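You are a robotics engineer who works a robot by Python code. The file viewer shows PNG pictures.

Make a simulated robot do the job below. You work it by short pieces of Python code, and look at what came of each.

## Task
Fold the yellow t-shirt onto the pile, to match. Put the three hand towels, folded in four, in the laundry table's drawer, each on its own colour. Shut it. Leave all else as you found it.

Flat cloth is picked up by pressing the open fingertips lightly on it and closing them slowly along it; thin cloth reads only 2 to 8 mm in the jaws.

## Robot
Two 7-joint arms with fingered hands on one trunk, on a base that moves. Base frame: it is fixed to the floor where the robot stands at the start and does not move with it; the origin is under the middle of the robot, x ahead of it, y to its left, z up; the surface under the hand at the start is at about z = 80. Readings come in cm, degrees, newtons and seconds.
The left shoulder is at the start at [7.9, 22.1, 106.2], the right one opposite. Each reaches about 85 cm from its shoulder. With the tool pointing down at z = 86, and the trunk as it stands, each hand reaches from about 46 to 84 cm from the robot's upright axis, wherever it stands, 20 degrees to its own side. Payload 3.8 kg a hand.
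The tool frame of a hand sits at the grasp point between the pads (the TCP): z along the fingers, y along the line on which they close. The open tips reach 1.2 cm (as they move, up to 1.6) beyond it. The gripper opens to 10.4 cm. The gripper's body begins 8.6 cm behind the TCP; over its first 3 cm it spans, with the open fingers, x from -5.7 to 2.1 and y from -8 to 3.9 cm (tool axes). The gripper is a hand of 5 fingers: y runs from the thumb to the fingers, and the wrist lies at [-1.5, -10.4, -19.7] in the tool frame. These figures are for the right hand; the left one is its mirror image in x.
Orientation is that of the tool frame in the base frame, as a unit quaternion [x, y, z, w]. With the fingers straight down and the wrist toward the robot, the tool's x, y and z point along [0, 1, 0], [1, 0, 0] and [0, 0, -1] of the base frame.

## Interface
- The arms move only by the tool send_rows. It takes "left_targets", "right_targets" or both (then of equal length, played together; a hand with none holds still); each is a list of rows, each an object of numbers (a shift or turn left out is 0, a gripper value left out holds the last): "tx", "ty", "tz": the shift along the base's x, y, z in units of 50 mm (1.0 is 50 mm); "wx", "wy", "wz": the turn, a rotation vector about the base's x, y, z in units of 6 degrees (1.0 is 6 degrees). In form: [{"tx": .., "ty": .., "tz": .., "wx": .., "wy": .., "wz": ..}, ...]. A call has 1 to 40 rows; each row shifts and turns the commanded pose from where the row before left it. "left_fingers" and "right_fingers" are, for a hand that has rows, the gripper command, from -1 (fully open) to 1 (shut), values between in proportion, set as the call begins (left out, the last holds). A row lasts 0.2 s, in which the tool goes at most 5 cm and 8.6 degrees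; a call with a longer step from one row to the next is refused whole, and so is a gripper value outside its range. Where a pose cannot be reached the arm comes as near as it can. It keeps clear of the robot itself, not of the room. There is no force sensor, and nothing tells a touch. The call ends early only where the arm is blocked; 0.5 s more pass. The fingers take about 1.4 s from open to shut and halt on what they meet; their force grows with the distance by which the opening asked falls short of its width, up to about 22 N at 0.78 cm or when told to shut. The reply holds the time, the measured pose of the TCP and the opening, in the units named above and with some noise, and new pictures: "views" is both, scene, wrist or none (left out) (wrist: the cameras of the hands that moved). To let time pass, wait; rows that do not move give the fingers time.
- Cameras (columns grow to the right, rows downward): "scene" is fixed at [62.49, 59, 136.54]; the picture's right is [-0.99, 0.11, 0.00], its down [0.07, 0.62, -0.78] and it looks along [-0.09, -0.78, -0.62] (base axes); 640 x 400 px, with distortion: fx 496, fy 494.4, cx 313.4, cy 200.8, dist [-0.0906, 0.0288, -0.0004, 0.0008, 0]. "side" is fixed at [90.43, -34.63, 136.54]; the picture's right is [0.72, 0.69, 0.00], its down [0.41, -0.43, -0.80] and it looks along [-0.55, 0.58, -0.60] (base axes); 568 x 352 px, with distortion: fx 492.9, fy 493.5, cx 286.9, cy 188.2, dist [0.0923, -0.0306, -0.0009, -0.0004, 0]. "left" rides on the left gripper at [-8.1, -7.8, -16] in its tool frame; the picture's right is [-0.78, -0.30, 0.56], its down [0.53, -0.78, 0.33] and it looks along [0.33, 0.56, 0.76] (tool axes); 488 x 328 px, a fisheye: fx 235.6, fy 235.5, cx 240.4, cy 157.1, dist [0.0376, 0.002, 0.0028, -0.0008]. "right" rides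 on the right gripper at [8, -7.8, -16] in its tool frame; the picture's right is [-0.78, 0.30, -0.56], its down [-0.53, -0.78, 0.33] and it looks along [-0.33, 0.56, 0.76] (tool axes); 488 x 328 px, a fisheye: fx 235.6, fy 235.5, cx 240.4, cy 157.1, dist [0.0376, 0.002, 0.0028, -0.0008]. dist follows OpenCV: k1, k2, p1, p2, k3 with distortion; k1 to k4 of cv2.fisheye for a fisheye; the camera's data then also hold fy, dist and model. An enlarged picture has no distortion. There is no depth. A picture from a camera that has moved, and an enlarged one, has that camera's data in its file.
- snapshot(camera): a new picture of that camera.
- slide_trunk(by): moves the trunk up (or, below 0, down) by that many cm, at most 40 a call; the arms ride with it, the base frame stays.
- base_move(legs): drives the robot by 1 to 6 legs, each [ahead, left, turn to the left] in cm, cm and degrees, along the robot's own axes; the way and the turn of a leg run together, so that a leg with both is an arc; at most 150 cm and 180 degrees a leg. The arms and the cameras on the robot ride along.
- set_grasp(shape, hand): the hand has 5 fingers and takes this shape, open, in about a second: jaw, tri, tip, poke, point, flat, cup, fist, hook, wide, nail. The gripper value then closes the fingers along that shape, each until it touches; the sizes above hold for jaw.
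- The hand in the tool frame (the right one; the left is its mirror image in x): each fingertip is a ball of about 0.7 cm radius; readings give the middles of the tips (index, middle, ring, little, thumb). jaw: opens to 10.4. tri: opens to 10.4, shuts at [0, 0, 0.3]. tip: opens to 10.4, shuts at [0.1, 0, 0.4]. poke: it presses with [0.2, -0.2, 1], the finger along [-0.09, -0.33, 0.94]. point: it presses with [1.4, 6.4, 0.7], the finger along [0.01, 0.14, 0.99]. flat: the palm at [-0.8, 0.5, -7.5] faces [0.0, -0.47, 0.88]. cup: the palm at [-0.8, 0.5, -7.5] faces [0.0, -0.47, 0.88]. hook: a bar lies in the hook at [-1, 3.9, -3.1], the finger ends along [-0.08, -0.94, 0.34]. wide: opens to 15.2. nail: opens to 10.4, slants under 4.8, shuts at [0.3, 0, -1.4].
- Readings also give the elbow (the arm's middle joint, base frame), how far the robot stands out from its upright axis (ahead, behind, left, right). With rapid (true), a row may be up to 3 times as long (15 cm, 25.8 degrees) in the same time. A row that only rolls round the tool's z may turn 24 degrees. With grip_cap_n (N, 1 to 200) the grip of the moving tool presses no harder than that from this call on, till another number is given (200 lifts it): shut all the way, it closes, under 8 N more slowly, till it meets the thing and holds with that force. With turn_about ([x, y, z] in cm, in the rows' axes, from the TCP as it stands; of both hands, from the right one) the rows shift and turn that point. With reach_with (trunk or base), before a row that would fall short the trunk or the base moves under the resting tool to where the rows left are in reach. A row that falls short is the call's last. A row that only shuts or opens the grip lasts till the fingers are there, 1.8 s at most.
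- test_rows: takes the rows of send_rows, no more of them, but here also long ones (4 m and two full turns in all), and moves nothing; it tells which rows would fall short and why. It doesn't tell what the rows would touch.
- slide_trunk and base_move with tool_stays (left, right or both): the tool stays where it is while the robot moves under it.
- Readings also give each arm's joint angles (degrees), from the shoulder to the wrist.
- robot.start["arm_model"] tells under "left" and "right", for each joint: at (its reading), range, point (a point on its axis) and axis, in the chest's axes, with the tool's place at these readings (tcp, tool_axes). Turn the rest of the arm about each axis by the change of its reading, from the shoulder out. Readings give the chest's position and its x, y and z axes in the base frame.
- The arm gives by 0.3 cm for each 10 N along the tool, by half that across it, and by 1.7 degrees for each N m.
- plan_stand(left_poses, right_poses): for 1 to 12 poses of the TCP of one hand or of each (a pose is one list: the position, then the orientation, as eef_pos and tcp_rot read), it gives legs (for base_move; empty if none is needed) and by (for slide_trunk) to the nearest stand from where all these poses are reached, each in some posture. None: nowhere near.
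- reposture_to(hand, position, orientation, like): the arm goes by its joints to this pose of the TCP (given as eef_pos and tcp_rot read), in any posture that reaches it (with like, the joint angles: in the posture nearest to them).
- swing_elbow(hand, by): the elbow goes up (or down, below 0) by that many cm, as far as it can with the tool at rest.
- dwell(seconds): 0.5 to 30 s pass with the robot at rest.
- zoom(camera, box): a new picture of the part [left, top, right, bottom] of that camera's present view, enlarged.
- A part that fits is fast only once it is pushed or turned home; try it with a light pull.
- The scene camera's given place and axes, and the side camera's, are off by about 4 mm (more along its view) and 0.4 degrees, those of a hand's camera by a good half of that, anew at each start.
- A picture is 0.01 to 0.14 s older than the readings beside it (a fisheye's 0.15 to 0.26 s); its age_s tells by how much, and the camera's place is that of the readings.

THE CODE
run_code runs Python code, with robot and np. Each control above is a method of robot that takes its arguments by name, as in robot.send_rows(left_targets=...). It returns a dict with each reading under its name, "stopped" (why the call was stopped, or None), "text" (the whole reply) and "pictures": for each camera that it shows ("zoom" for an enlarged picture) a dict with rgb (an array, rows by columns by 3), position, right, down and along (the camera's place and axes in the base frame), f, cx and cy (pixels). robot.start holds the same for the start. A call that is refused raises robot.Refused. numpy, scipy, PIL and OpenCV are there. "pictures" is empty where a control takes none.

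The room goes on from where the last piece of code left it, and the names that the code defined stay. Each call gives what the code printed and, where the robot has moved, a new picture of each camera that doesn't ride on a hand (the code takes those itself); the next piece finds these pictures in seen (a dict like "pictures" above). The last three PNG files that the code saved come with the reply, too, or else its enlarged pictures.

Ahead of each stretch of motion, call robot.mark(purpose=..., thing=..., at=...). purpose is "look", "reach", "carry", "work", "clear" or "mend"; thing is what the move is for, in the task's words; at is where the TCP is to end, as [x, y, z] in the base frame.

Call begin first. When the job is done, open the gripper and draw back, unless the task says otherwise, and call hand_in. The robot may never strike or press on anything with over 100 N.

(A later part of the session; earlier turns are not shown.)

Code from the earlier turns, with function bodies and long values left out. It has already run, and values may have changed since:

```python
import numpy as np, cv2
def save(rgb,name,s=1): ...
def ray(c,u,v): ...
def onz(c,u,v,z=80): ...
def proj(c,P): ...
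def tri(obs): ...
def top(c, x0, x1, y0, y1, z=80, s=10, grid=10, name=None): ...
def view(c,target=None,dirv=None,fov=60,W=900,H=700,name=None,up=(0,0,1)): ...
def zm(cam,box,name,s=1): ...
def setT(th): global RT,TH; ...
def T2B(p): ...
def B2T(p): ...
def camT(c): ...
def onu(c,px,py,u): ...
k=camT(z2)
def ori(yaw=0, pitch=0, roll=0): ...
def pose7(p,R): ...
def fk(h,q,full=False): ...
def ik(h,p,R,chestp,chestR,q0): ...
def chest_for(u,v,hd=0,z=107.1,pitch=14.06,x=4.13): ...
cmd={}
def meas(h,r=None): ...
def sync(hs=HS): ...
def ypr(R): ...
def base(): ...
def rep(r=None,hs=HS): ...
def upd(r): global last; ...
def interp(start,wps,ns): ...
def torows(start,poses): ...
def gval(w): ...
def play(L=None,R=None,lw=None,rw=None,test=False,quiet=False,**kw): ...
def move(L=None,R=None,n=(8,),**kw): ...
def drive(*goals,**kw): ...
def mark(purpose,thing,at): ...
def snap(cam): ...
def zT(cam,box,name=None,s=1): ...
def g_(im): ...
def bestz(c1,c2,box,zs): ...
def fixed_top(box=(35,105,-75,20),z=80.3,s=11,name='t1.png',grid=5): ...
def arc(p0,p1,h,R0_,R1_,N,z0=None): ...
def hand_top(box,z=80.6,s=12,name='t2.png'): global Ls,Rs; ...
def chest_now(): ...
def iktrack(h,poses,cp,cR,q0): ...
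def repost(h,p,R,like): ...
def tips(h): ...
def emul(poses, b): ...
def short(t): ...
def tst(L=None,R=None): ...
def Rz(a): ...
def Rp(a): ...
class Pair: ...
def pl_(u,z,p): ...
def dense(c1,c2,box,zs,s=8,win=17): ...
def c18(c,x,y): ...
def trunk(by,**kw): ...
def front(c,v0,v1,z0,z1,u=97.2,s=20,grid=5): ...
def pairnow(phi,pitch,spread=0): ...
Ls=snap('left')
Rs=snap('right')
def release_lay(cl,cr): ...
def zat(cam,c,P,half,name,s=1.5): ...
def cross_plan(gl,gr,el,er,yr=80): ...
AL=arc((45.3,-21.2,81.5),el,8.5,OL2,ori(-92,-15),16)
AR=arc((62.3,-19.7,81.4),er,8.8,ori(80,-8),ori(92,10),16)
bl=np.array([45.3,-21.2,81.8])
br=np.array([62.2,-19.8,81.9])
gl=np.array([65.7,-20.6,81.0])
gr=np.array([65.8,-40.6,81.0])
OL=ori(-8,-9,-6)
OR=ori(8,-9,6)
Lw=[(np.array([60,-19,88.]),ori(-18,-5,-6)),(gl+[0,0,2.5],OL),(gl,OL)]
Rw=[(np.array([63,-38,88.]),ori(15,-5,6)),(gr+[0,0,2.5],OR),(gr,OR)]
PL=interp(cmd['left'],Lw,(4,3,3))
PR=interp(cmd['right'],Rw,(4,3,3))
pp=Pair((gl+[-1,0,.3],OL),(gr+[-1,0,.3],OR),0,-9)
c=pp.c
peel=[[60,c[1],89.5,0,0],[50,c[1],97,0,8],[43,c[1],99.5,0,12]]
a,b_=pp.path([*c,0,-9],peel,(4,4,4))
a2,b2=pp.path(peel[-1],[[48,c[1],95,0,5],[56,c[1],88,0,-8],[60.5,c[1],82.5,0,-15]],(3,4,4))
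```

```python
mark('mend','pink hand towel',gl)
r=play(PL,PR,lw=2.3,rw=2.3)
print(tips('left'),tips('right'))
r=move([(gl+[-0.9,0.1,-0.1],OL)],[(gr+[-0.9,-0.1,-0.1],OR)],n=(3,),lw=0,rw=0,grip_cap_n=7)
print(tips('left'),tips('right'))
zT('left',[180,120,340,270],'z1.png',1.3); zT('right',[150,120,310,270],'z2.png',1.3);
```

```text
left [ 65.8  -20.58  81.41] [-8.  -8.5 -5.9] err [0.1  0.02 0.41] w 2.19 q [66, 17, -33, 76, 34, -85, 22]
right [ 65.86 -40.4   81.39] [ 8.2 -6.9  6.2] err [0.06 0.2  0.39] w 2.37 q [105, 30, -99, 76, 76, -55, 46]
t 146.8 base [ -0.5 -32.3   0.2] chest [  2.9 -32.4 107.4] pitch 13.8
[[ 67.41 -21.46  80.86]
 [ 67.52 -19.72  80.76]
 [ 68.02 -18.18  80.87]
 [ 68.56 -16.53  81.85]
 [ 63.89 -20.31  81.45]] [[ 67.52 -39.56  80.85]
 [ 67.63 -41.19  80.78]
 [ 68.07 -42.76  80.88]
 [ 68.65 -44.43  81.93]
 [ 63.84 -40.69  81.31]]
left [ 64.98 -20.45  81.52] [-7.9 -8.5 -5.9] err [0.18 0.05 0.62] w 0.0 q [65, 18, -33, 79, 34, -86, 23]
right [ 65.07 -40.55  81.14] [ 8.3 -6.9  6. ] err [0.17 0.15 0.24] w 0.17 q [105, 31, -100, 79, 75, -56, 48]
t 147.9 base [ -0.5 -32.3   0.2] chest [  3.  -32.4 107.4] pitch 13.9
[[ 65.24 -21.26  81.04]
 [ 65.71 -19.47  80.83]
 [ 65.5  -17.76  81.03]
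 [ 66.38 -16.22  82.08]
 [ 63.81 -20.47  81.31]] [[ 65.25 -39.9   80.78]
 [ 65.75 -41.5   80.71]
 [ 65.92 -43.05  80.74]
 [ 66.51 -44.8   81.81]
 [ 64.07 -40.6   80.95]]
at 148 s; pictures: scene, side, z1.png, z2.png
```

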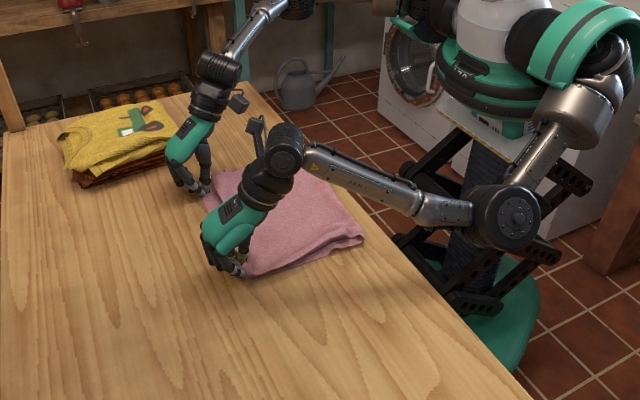

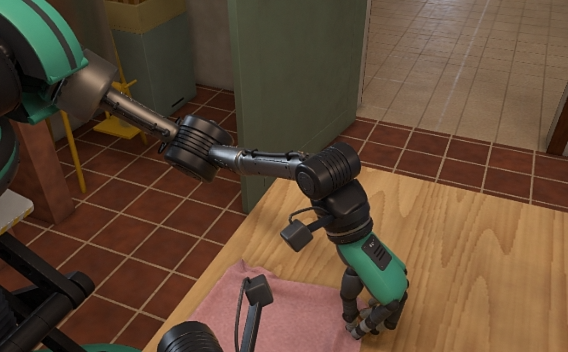

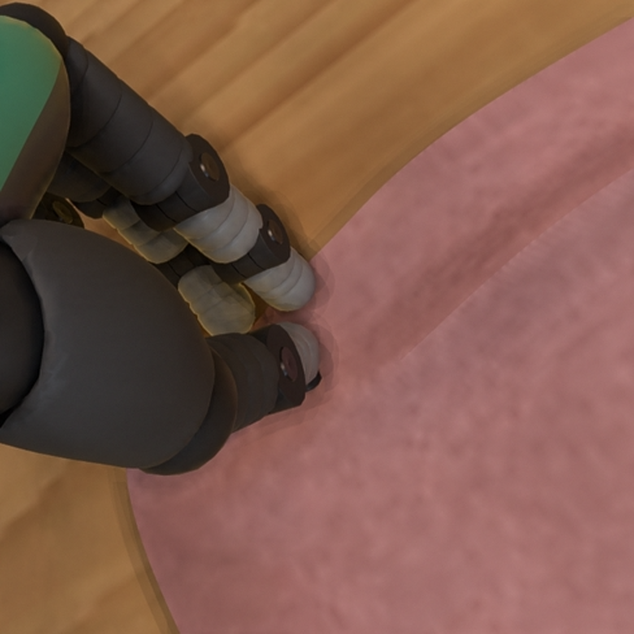

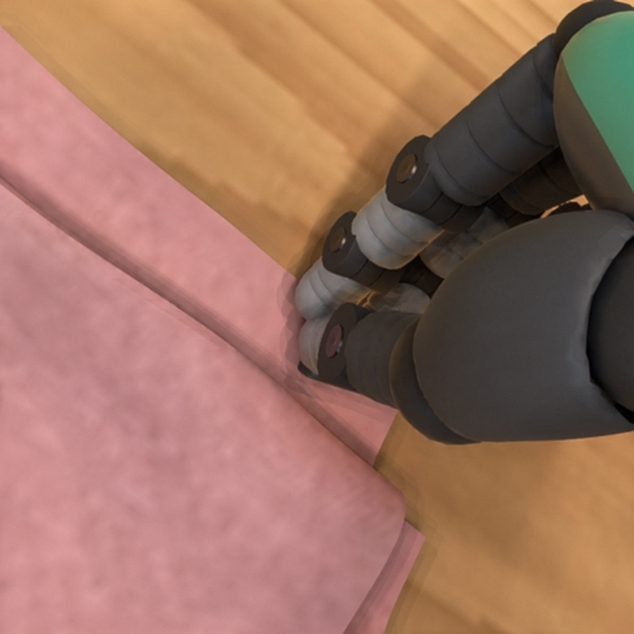

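```python
pp=Pair(cmd['left'],cmd['right'],0,-9); c=pp.c
a,b_=pp.path([*c,0,-9],peel,(4,4,4))
r=play(a[:2],b_[:2],lw=0,rw=0,grip_cap_n=200)
zT('left',[180,120,340,270],'z1.png',1.3); zT('right',[150,120,310,270],'z2.png',1.3); zT('scene',[150,130,375,300],'z3.png',1.5);
```

```text
left [ 62.87 -20.57  84.78] [-7.6 -4.5 -5.2] err [-0.02 -0.07  0.05] w 0.0 q [63, 21, -32, 90, 34, -90, 26]
right [ 63.04 -40.49  84.75] [ 7.8 -3.7  5.4] err [0.05 0.21 0.01] w 0.05 q [109, 36, -99, 89, 71, -58, 55]
t 149.4 base [ -0.5 -32.3   0.2] chest [  2.9 -32.4 107.4] pitch 13.9
at 151 s; pictures: scene, side, z1.png, z2.png, z3.png
```

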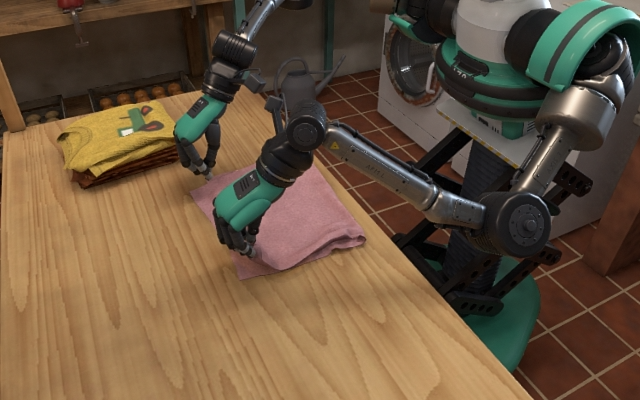

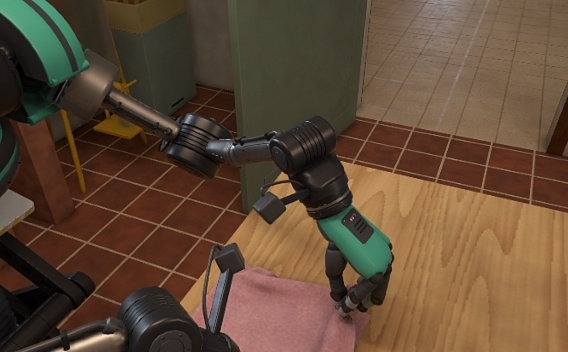

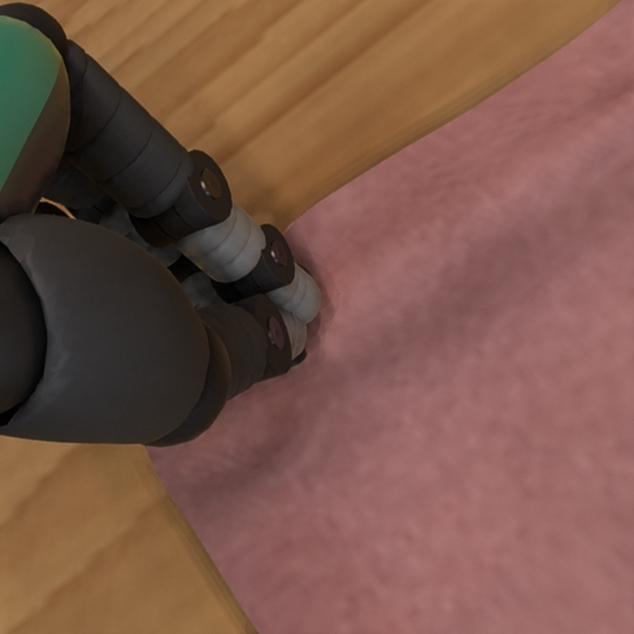

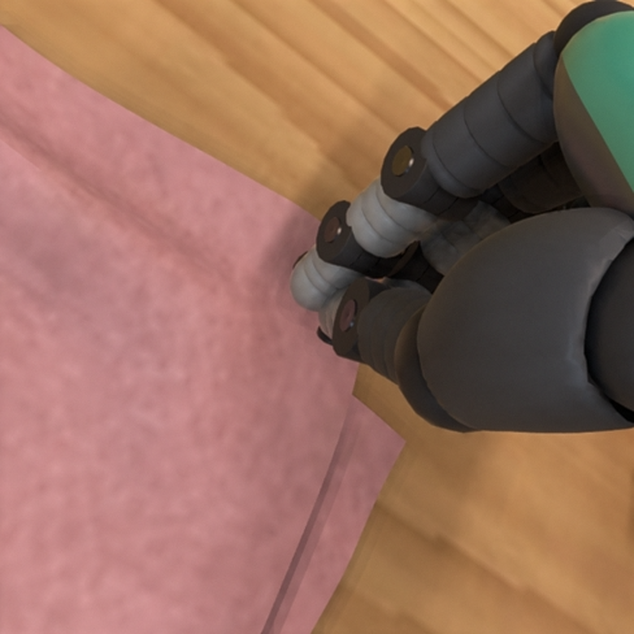

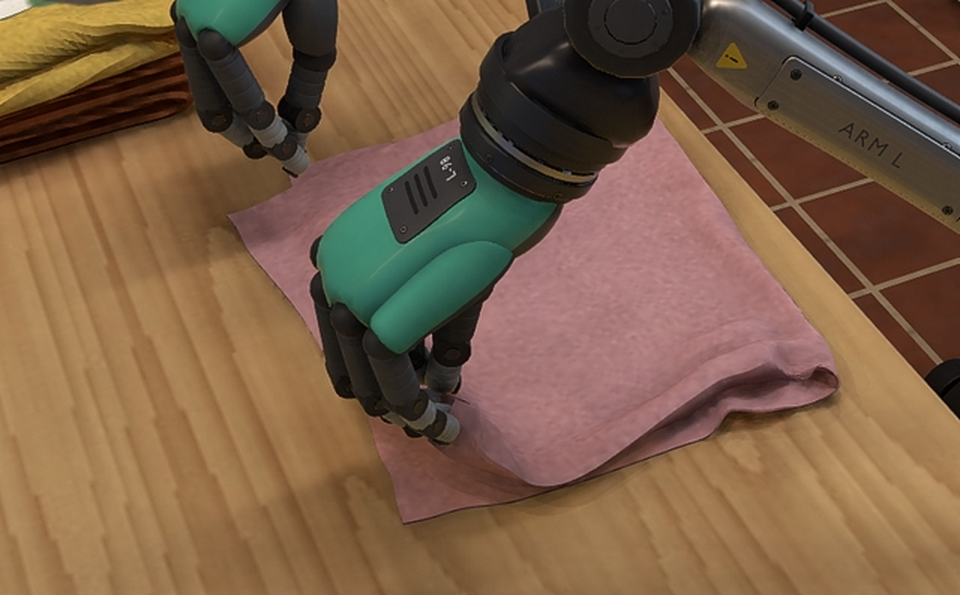

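```python
z=zT('scene',[150,130,375,300])
for n,p in [('bot far-left',(403,522)),('bot far edge',(372,420)),('top far-right',(228,215)),('bot far-right',(291,178)),('near-left',(838,385))]:
    print(n,onz(z,p[0]/1.5,p[1]/1.5,80.3).round(1))
hand_top((38,75,-52,-8),s=15,z=80.4)
zat('right',Rs,(48,-42,80.4),60,'z1.png');
```

```text
bot far-left [ 66.  -17.2  80.3]
bot far edge [ 65.2 -23.9  80.3]
top far-right [ 67.  -42.6  80.3]
bot far-right [ 62.9 -44.4  80.3]
near-left [ 44.3 -16.2  80.3]
at 155 s; pictures: t2.png, z1.png
```

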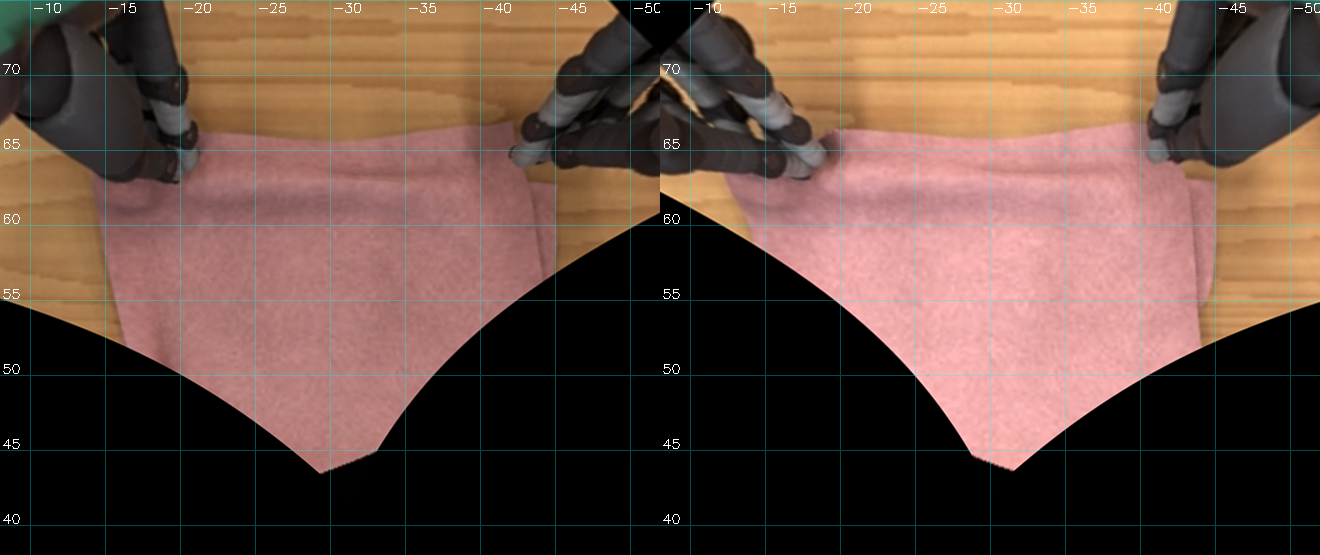

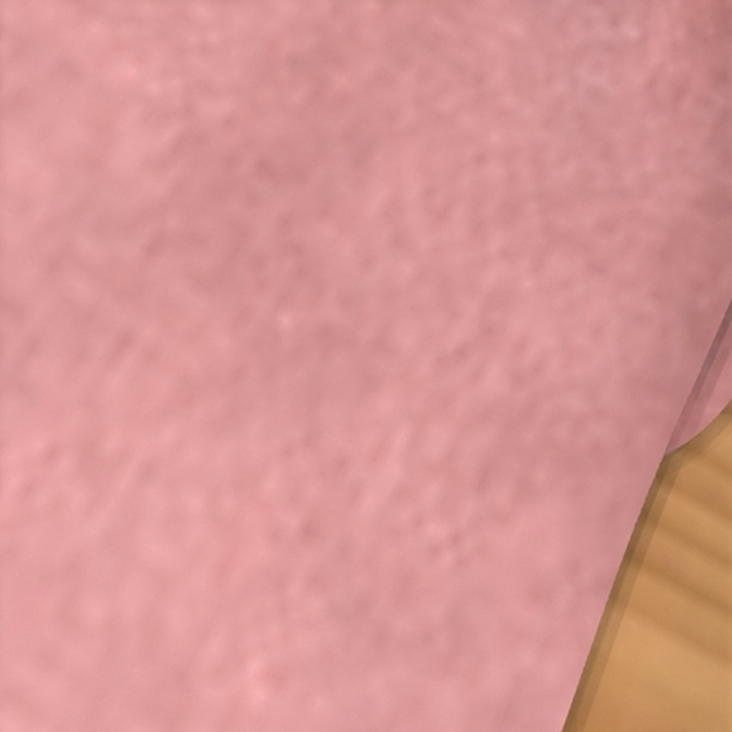

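```python
mark('mend','pink hand towel',(65,-44.5,81.2))
OR0=ori(5,0,0)
Lw=[(np.array([64.2,-21.3,83.2]),ori(-8,-7,-6)),(np.array([64.7,-21.7,81.8]),OL)]
Rw=[(np.array([60.8,-44.6,83.2]),OR0),(np.array([60.8,-44.75,81.15]),OR0)]
r=move(Lw,Rw,n=(3,3))
print(tips('right'))
Lw=[(np.array([65.9,-21.8,81.9]),ori(-8,-5,-6)),(np.array([66.3,-21.8,84.5]),ori(-10,0,-4))]
Rw=[(np.array([62.8,-44.5,81.15]),OR0),(np.array([64.1,-44.3,81.15]),OR0)]
r=move(Lw,Rw,n=(3,3),lw=2.8)
Lw=[(np.array([58,-15,90.]),ori(-40,0))]
Rw=[(np.array([64.1,-44.3,83.5]),OR0)]
r=play(interp(cmd['left'],Lw,(7,)),interp(cmd['right'],Rw+[(np.array([61,-39,90.]),ori(30,0))],(2,5)))
fixed_top(box=(38,80,-55,-5),s=14,z=80.4)
hand_top((38,80,-55,-5),s=12,z=80.4)
zT('scene',[150,130,375,300],'z3.png',1.5);
```

```text
left [ 64.73 -21.58  81.96] [-7.9 -8.7 -5.9] err [0.03 0.12 0.16] w 0.0 q [65, 17, -33, 79, 34, -87, 24]
right [ 60.73 -44.61  81.27] [5.3 1.4 0.2] err [-0.07  0.14  0.12] w 0.05 q [108, 44, -104, 101, 55, -58, 66]
t 156.9 base [ -0.5 -32.3   0.2] chest [  2.9 -32.4 107.4] pitch 13.9
[[ 60.71 -43.98  80.91]
 [ 61.3  -45.78  80.74]
 [ 61.15 -47.39  81.14]
 [ 61.41 -48.88  82.49]
 [ 61.43 -44.61  81.44]]
left [ 66.2  -21.81  84.57] [-10.1   0.3  -3.8] err [-0.1  -0.01  0.07] w 2.62 q [65, 18, -33, 84, 31, -82, 22]
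right [ 64.14 -44.21  81.27] [5.3 1.4 0.1] err [0.04 0.09 0.12] w 0.05 q [108, 39, -104, 92, 59, -55, 62]
t 158.8 base [ -0.5 -32.3   0.2] chest [  2.9 -32.5 107.4] pitch 13.8
left [ 58.04 -15.09  90.17] [-40.   -0.    0.2] err [ 0.04 -0.09  0.17] w 2.62 q [60, 33, -23, 100, 58, -92, -7]
right [ 61.1  -38.73  90.19] [30.1  1.7  0. ] err [0.1  0.27 0.19] w 0.05 q [114, 40, -97, 95, 78, -54, 32]
t 160.8 base [ -0.5 -32.3   0.2] chest [  3.2 -32.4 107.2] pitch 14.0
at 163 s; pictures: scene, side, t1.png, t2.png, z3.png
```

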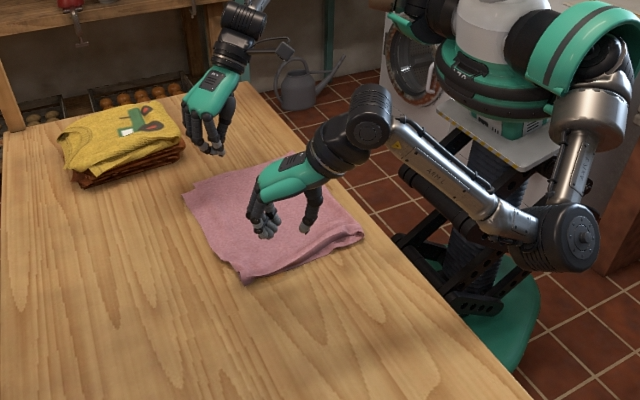

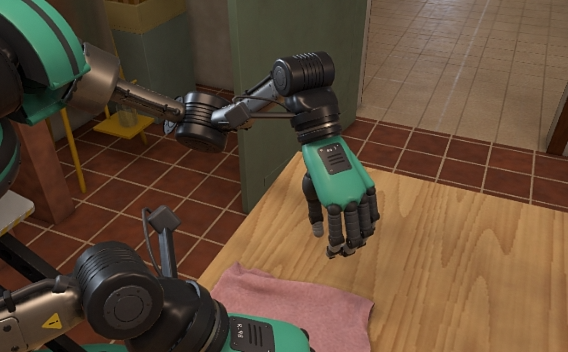

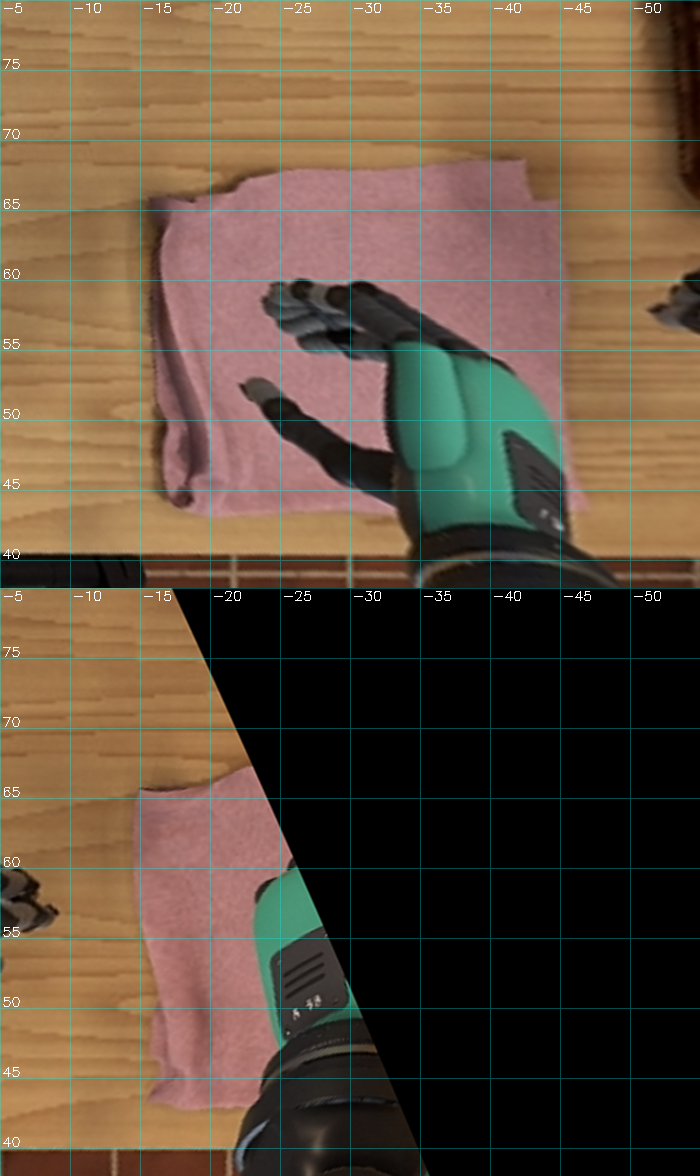

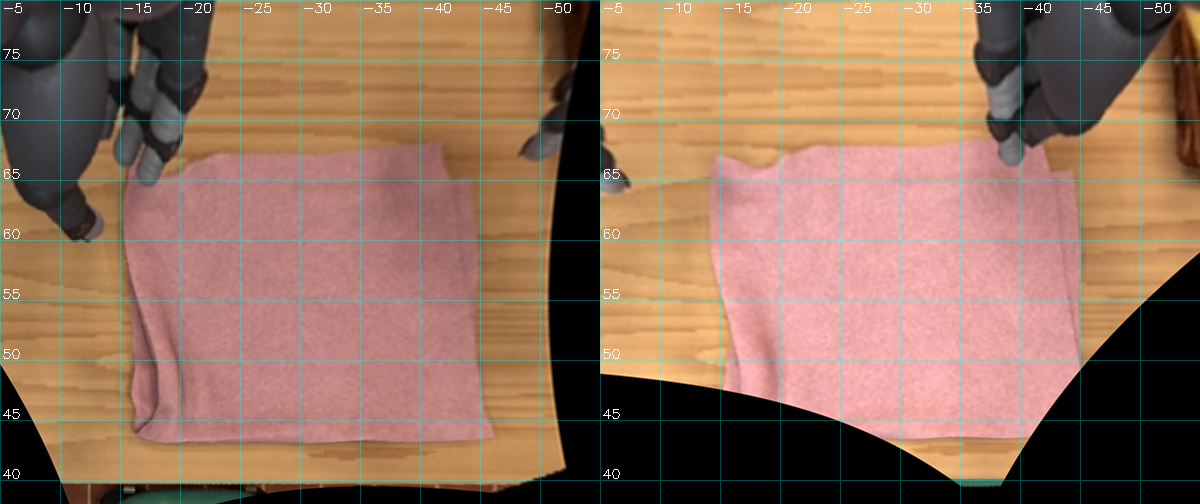

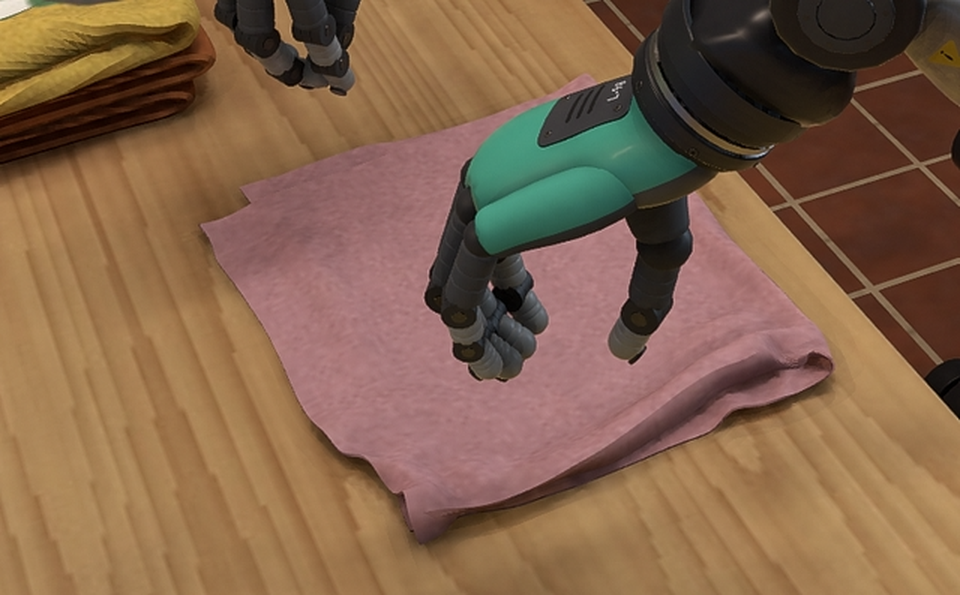

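```python
mark('mend','pink hand towel',(45.6,-18,81.2))
drive((3.5,-30,0))
gl=np.array([45.8,-17.9,81.05]); gr=np.array([60.0,-17.3,81.05])
OL=ori(-90,7); OR=ori(88,-7)
Lw=[(np.array([50,-13,89.]),ori(-72,4)),(gl+[0,0,3.5],OL),(gl,OL)]
Rw=[(np.array([63,-25,90.]),ori(65,-4)),(gr+[0,0,3.5],OR),(gr,OR)]
PL=interp(cmd['left'],Lw,(5,4,3)); PR=interp(cmd['right'],Rw,(5,4,3))
if tst(PL,PR):
    r=play(PL,PR,lw=3.6,rw=4.5)
    print(tips('left'),tips('right'))
    zT('left',[180,120,340,270],'z1.png',1.3); zT('right',[150,120,310,270],'z2.png',1.3);zT('scene',[195,195,395,320],'z3.png',1.5);
```

```text
left [ 61.81 -13.04  90.29] [-40.2  -0.1   0.1] err [0. 0. 0.] w 2.62 q [61, 33, -23, 100, 58, -92, -7]
right [ 64.68 -36.88  90.18] [29.8  1.9  0.1] err [0. 0. 0.] w 0.05 q [114, 40, -97, 95, 78, -54, 32]
t 164.6 base [  3.  -30.3  -0.1] chest [  6.8 -30.1 107.3] pitch 13.9
every row is in reach
left [ 46.05 -17.51  81.51] [-89.8   6.8   0.3] err [0.25 0.39 0.46] w 3.42 q [34, 38, -16, 117, 84, -91, -47]
right [ 60.39 -16.98  81.43] [88.1 -6.5  0.1] err [0.39 0.32 0.38] w 4.43 q [99, 1, -89, 55, 104, -63, -39]
t 167.8 base [  3.1 -30.3   0. ] chest [  6.7 -30.  107.6] pitch 13.8
[[ 45.5  -19.98  81.38]
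 [ 47.16 -20.07  81.45]
 [ 48.86 -19.99  81.86]
 [ 50.33 -20.16  83.05]
 [ 46.05 -15.04  80.92]] [[ 59.92 -14.1   80.74]
 [ 61.56 -14.17  80.69]
 [ 63.17 -14.12  81.07]
 [ 64.72 -13.87  82.34]
 [ 60.27 -20.07  81.47]]
at 168 s; pictures: scene, side, z1.png, z2.png, z3.png
```

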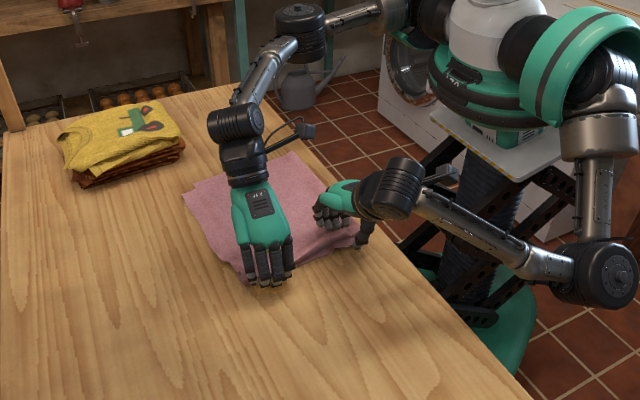

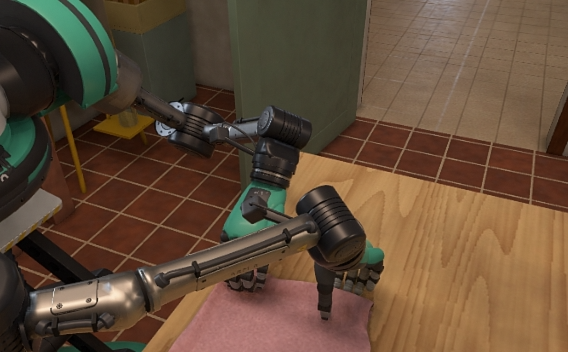

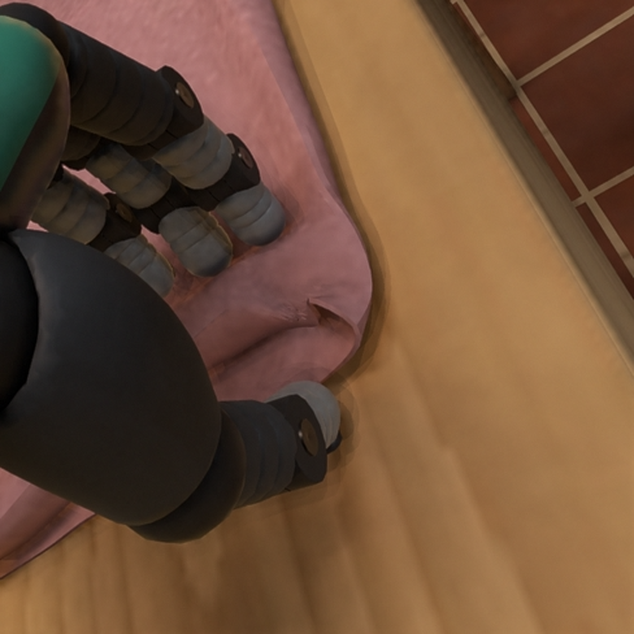

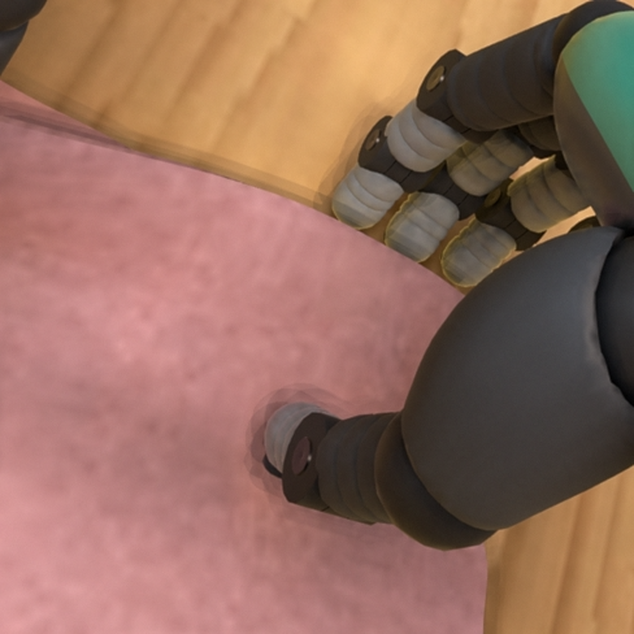

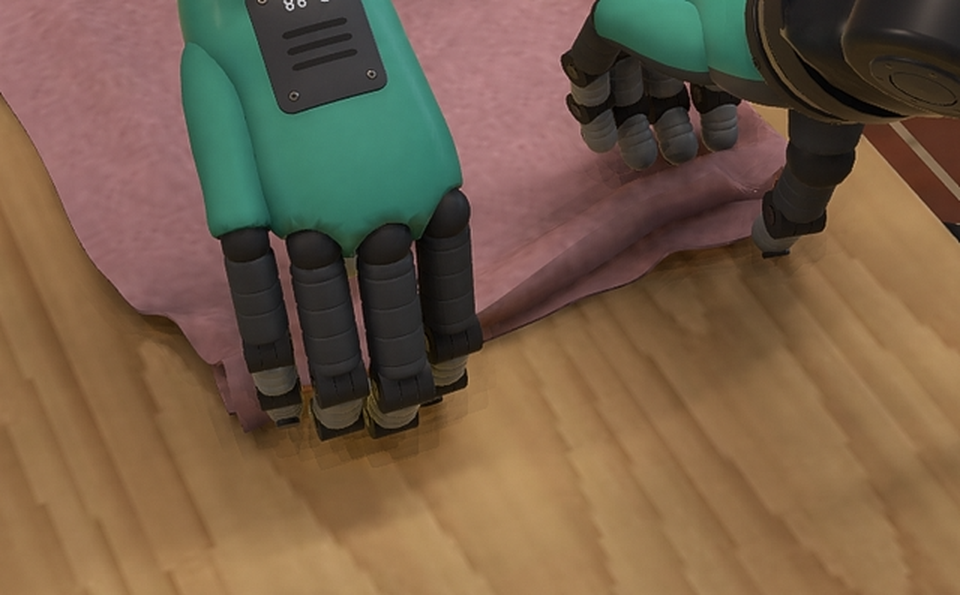

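```python
OL2=ori(-90,12); OR2=ori(88,-13)
r=move([(gl+[0,-1.2,0],OL2)],[(gr+[0,-1.6,-0.05],OR2)],n=(5,),lw=0,rw=0,grip_cap_n=7)
print(tips('left'),tips('right'))
zT('right',[150,120,310,270],'z2.png',1.3)
el=np.array([45.8,-41.6,82.7]); er=np.array([60.8,-39.4,82.7])
AL=arc((46.0,-18.8,81.6),el,8.0,OL2,ori(-92,-15),16); AR=arc((60.3,-18.7,81.5),er,7.5,OR2,ori(92,10),16)
mark('work','pink hand towel',el)
r=play(AL[:5],AR[:5],lw=0,rw=0,grip_cap_n=200)
zT('scene',[165,130,405,330],'z3.png',1.5);
```

```text
left [ 45.91 -18.65  81.58] [-90.   11.6  -0.1] err [0.11 0.45 0.53] w 0.0 q [32, 37, -15, 117, 86, -89, -49]
right [ 60.21 -18.42  81.59] [ 88.2 -12.3  -0.1] err [0.21 0.48 0.59] w 0.96 q [101, 0, -91, 54, 103, -67, -37]
t 169.2 base [  3.1 -30.3   0. ] chest [  6.8 -29.9 107.5] pitch 13.8
[[ 45.26 -18.78  81.28]
 [ 47.02 -19.2   81.12]
 [ 48.78 -19.04  81.62]
 [ 50.22 -19.02  82.89]
 [ 45.88 -17.48  80.97]] [[ 59.67 -16.85  80.81]
 [ 61.32 -17.61  80.98]
 [ 62.98 -17.71  81.36]
 [ 64.58 -17.29  82.6 ]
 [ 60.16 -19.64  81.57]]
left [ 46.38 -23.17  87.91] [-90.    6.5  -0.2] err [ 0.42  0.22 -0.08] w 0.0 q [48, 31, -23, 118, 83, -96, -33]
right [ 60.62 -22.67  87.45] [88.8 -8.5 -0.1] err [ 0.22  0.2  -0.07] w 0.01 q [105, 11, -87, 64, 107, -70, -38]
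t 171.0 base [  3.1 -30.3   0. ] chest [  7.  -30.1 107.3] pitch 14.0
at 171 s; pictures: scene, side, z2.png, z3.png
```

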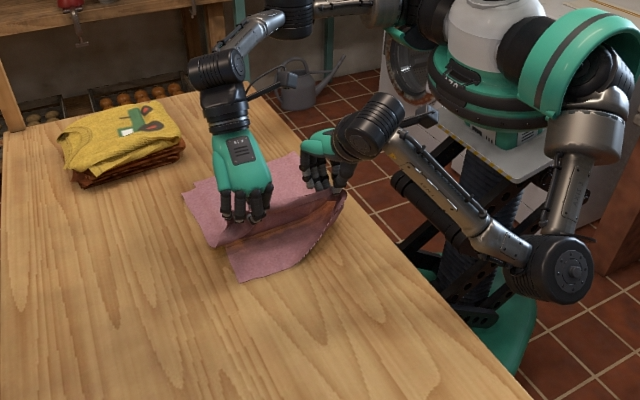

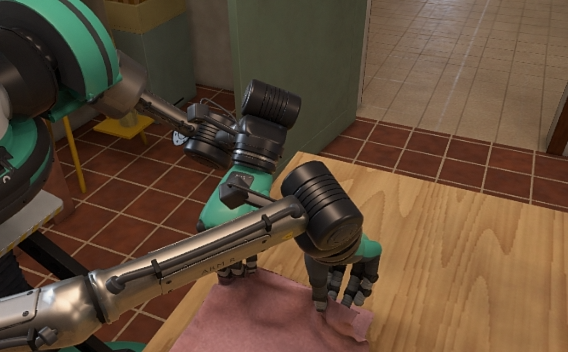

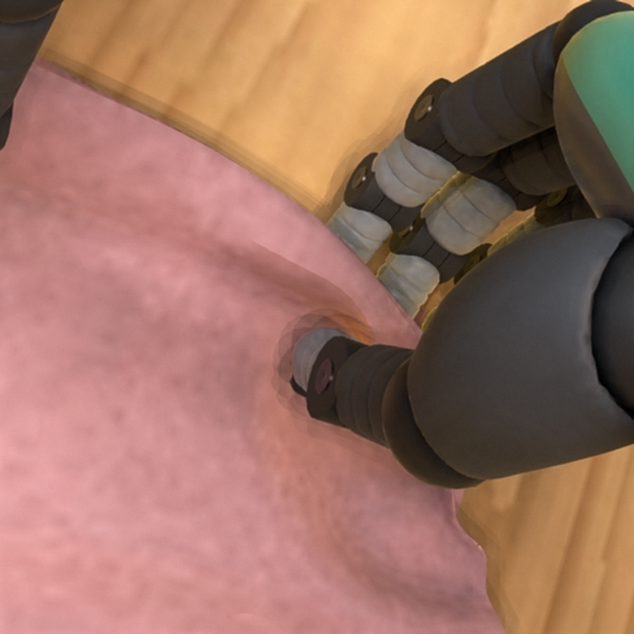

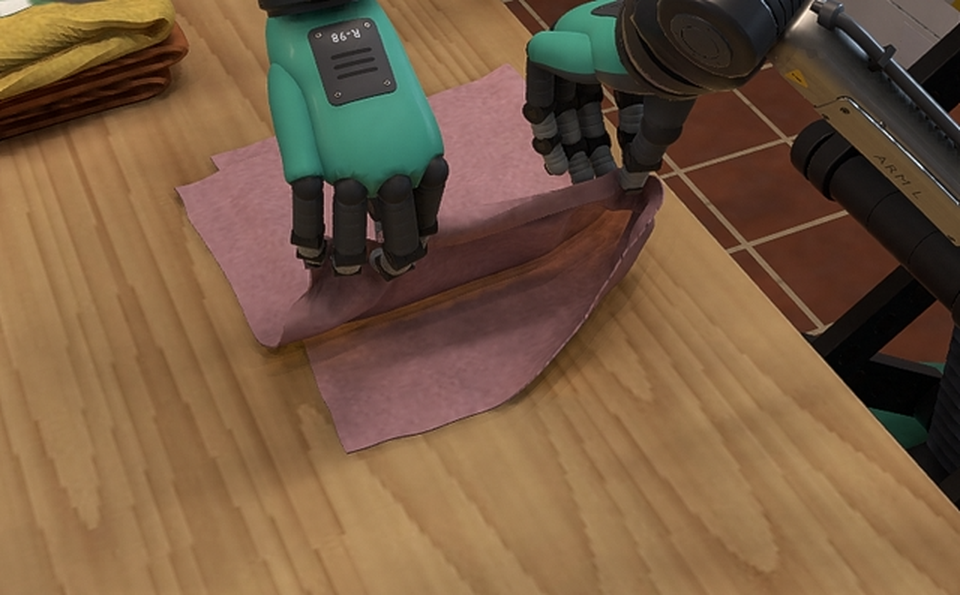

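```python
r=play(AL[5:],AR[5:])
fixed_top(box=(38,80,-55,-5),s=14,z=80.6)
hand_top((38,80,-55,-5),s=12,z=80.6)
zT('scene',[150,130,405,330],'z3.png',1.5);
```

```text
left [ 46.17 -41.35  82.67] [-91.7 -15.   -0.1] err [ 0.37  0.25 -0.03] w 0.0 q [76, 7, -64, 94, 68, -90, -15]
right [ 60.99 -39.24  82.49] [91.7  9.9  0.3] err [ 0.19  0.16 -0.21] w 0.01 q [88, 41, -76, 76, 120, -67, -66]
t 173.9 base [  3.1 -30.3   0. ] chest [  7.  -30.1 107.3] pitch 14.0
at 174 s; pictures: scene, side, t1.png, t2.png, z3.png
```

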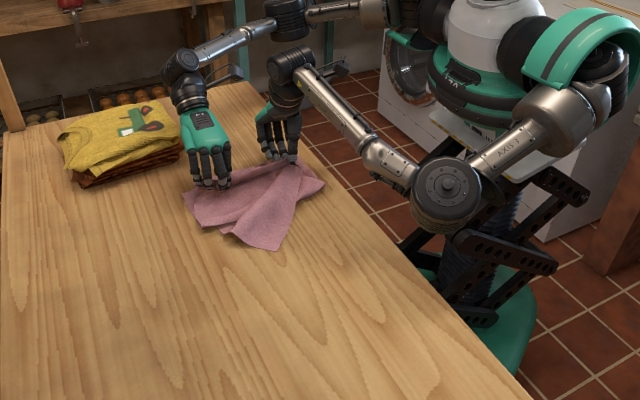

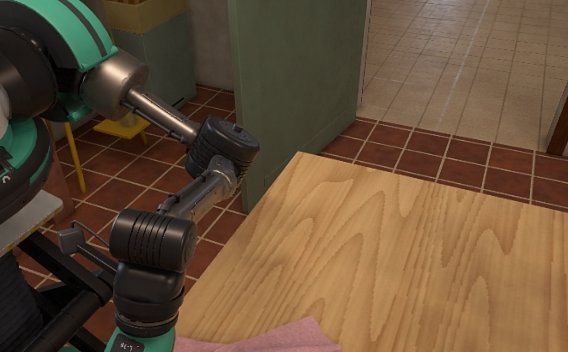

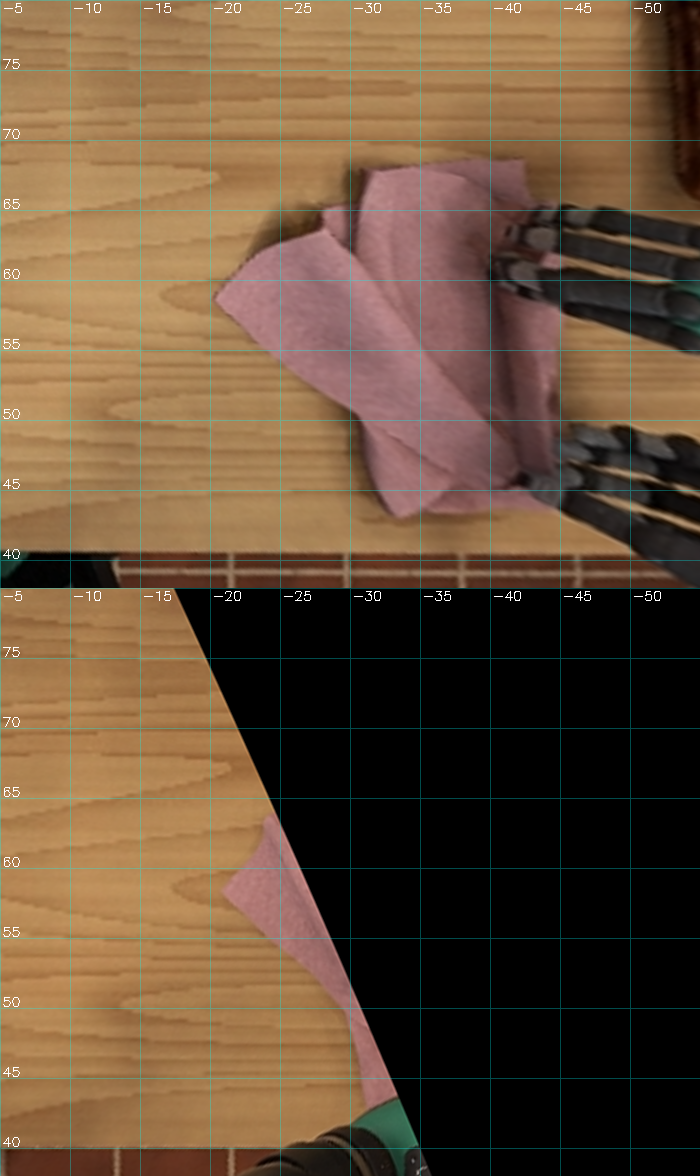

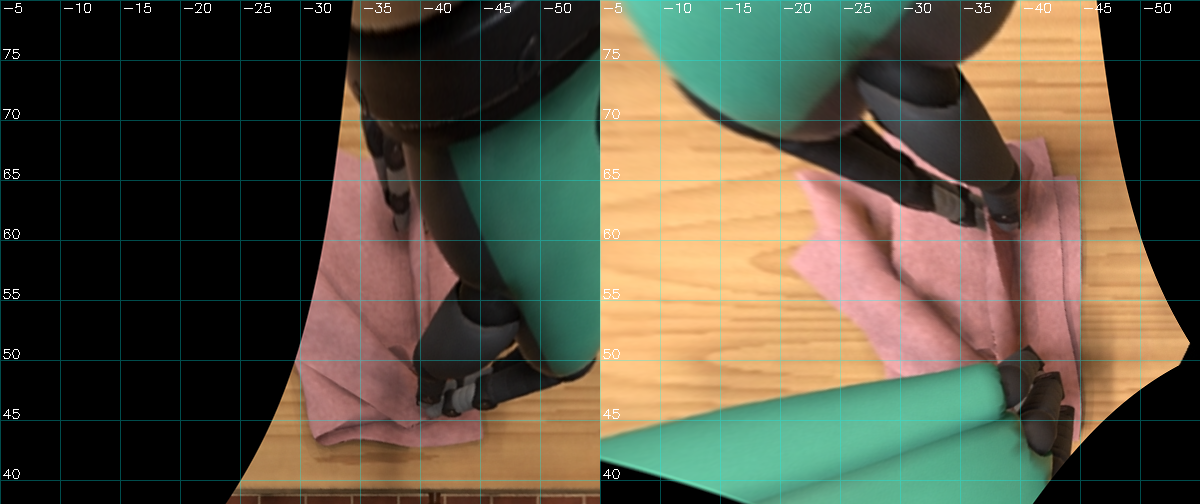

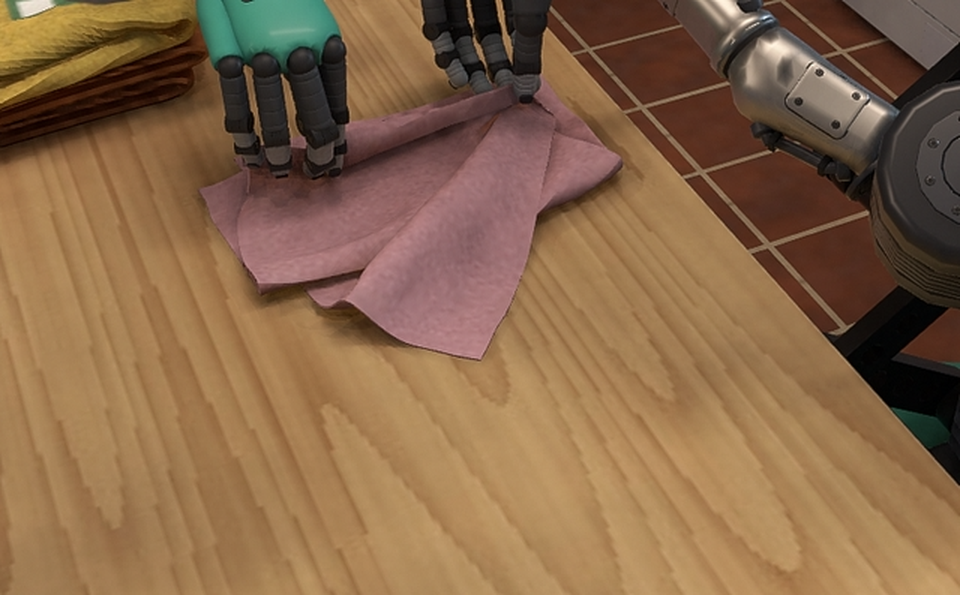

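```python
sync()
cl,cr=cmd['left'][0],cmd['right'][0]
mark('clear','pink hand towel',(55,-24,89))
Lw=[(cl+[0,-1.4,0],ori(-92,-8)),(cl+[0,-5,0.0],ori(-90,0)),(cl+[1,-4,6],ori(-80,0)),(np.array([55,-23,88.]),ori(-55,0))]
Rw=[(cr+[0,-1.4,0.1],ori(92,5)),(cr+[0,-5.3,0.1],ori(90,0)),(cr+[-1,-6,8],ori(80,0)),(np.array([54,-52,94.]),ori(40,0))]
n=(3,4,3,6)
if tst(interp(cmd['left'],Lw,n),interp(cmd['right'],Rw,n)):
    r=move(Lw,Rw,n=n,lw=3.2,rw=3.0)
    fixed_top(box=(38,80,-55,-5),s=14,z=80.6)
    hand_top((38,80,-55,-5),s=12,z=80.6)
    zT('scene',[150,130,405,330],'z3.png',1.5);
```

```text
every row is in reach
Traceback (most recent call last):
  File "code70", line 9, in <module>
    r=move(Lw,Rw,n=n,lw=3.2,rw=3.0)
  File "code9", line 54, in move
    return play(interp(cmd['left'],L,n) if L else None, interp(cmd['right'],R,n) if R else None,**kw)
  File "code9", line 47, in play
    r=upd(robot.send_rows(**a,**kw))
          ~~~~~~~~~~~~~~~^^^^^^^^^^
Refused: row 13 steps farther than a row can; nothing moved
at 174 s; pictures: scene, side
```

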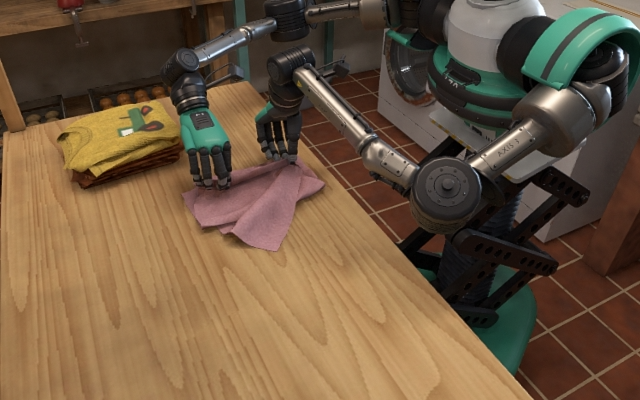

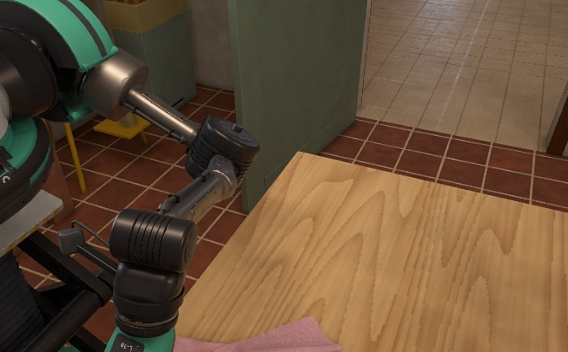

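```python
n=(3,4,3,8)
r=move(Lw,Rw,n=n,lw=3.2,rw=3.0)
fixed_top(box=(38,80,-55,-5),s=14,z=80.6)
hand_top((38,80,-55,-5),s=12,z=80.6)
zT('scene',[150,130,405,330],'z3.png',1.5);
```

```text
left [ 54.94 -23.15  87.91] [-55.1  -0.1   0.3] err [-0.06 -0.15 -0.09] w 3.0 q [65, 38, -42, 112, 67, -82, 0]
right [ 54.17 -52.04  94.1 ] [40.1 -0.1 -0.3] err [ 0.17 -0.04  0.1 ] w 3.03 q [105, 74, -78, 116, 94, -65, 3]
t 178.7 base [  3.1 -30.3   0. ] chest [  7.  -30.1 107.3] pitch 14.0
at 179 s; pictures: scene, side, t1.png, t2.png, z3.png
```

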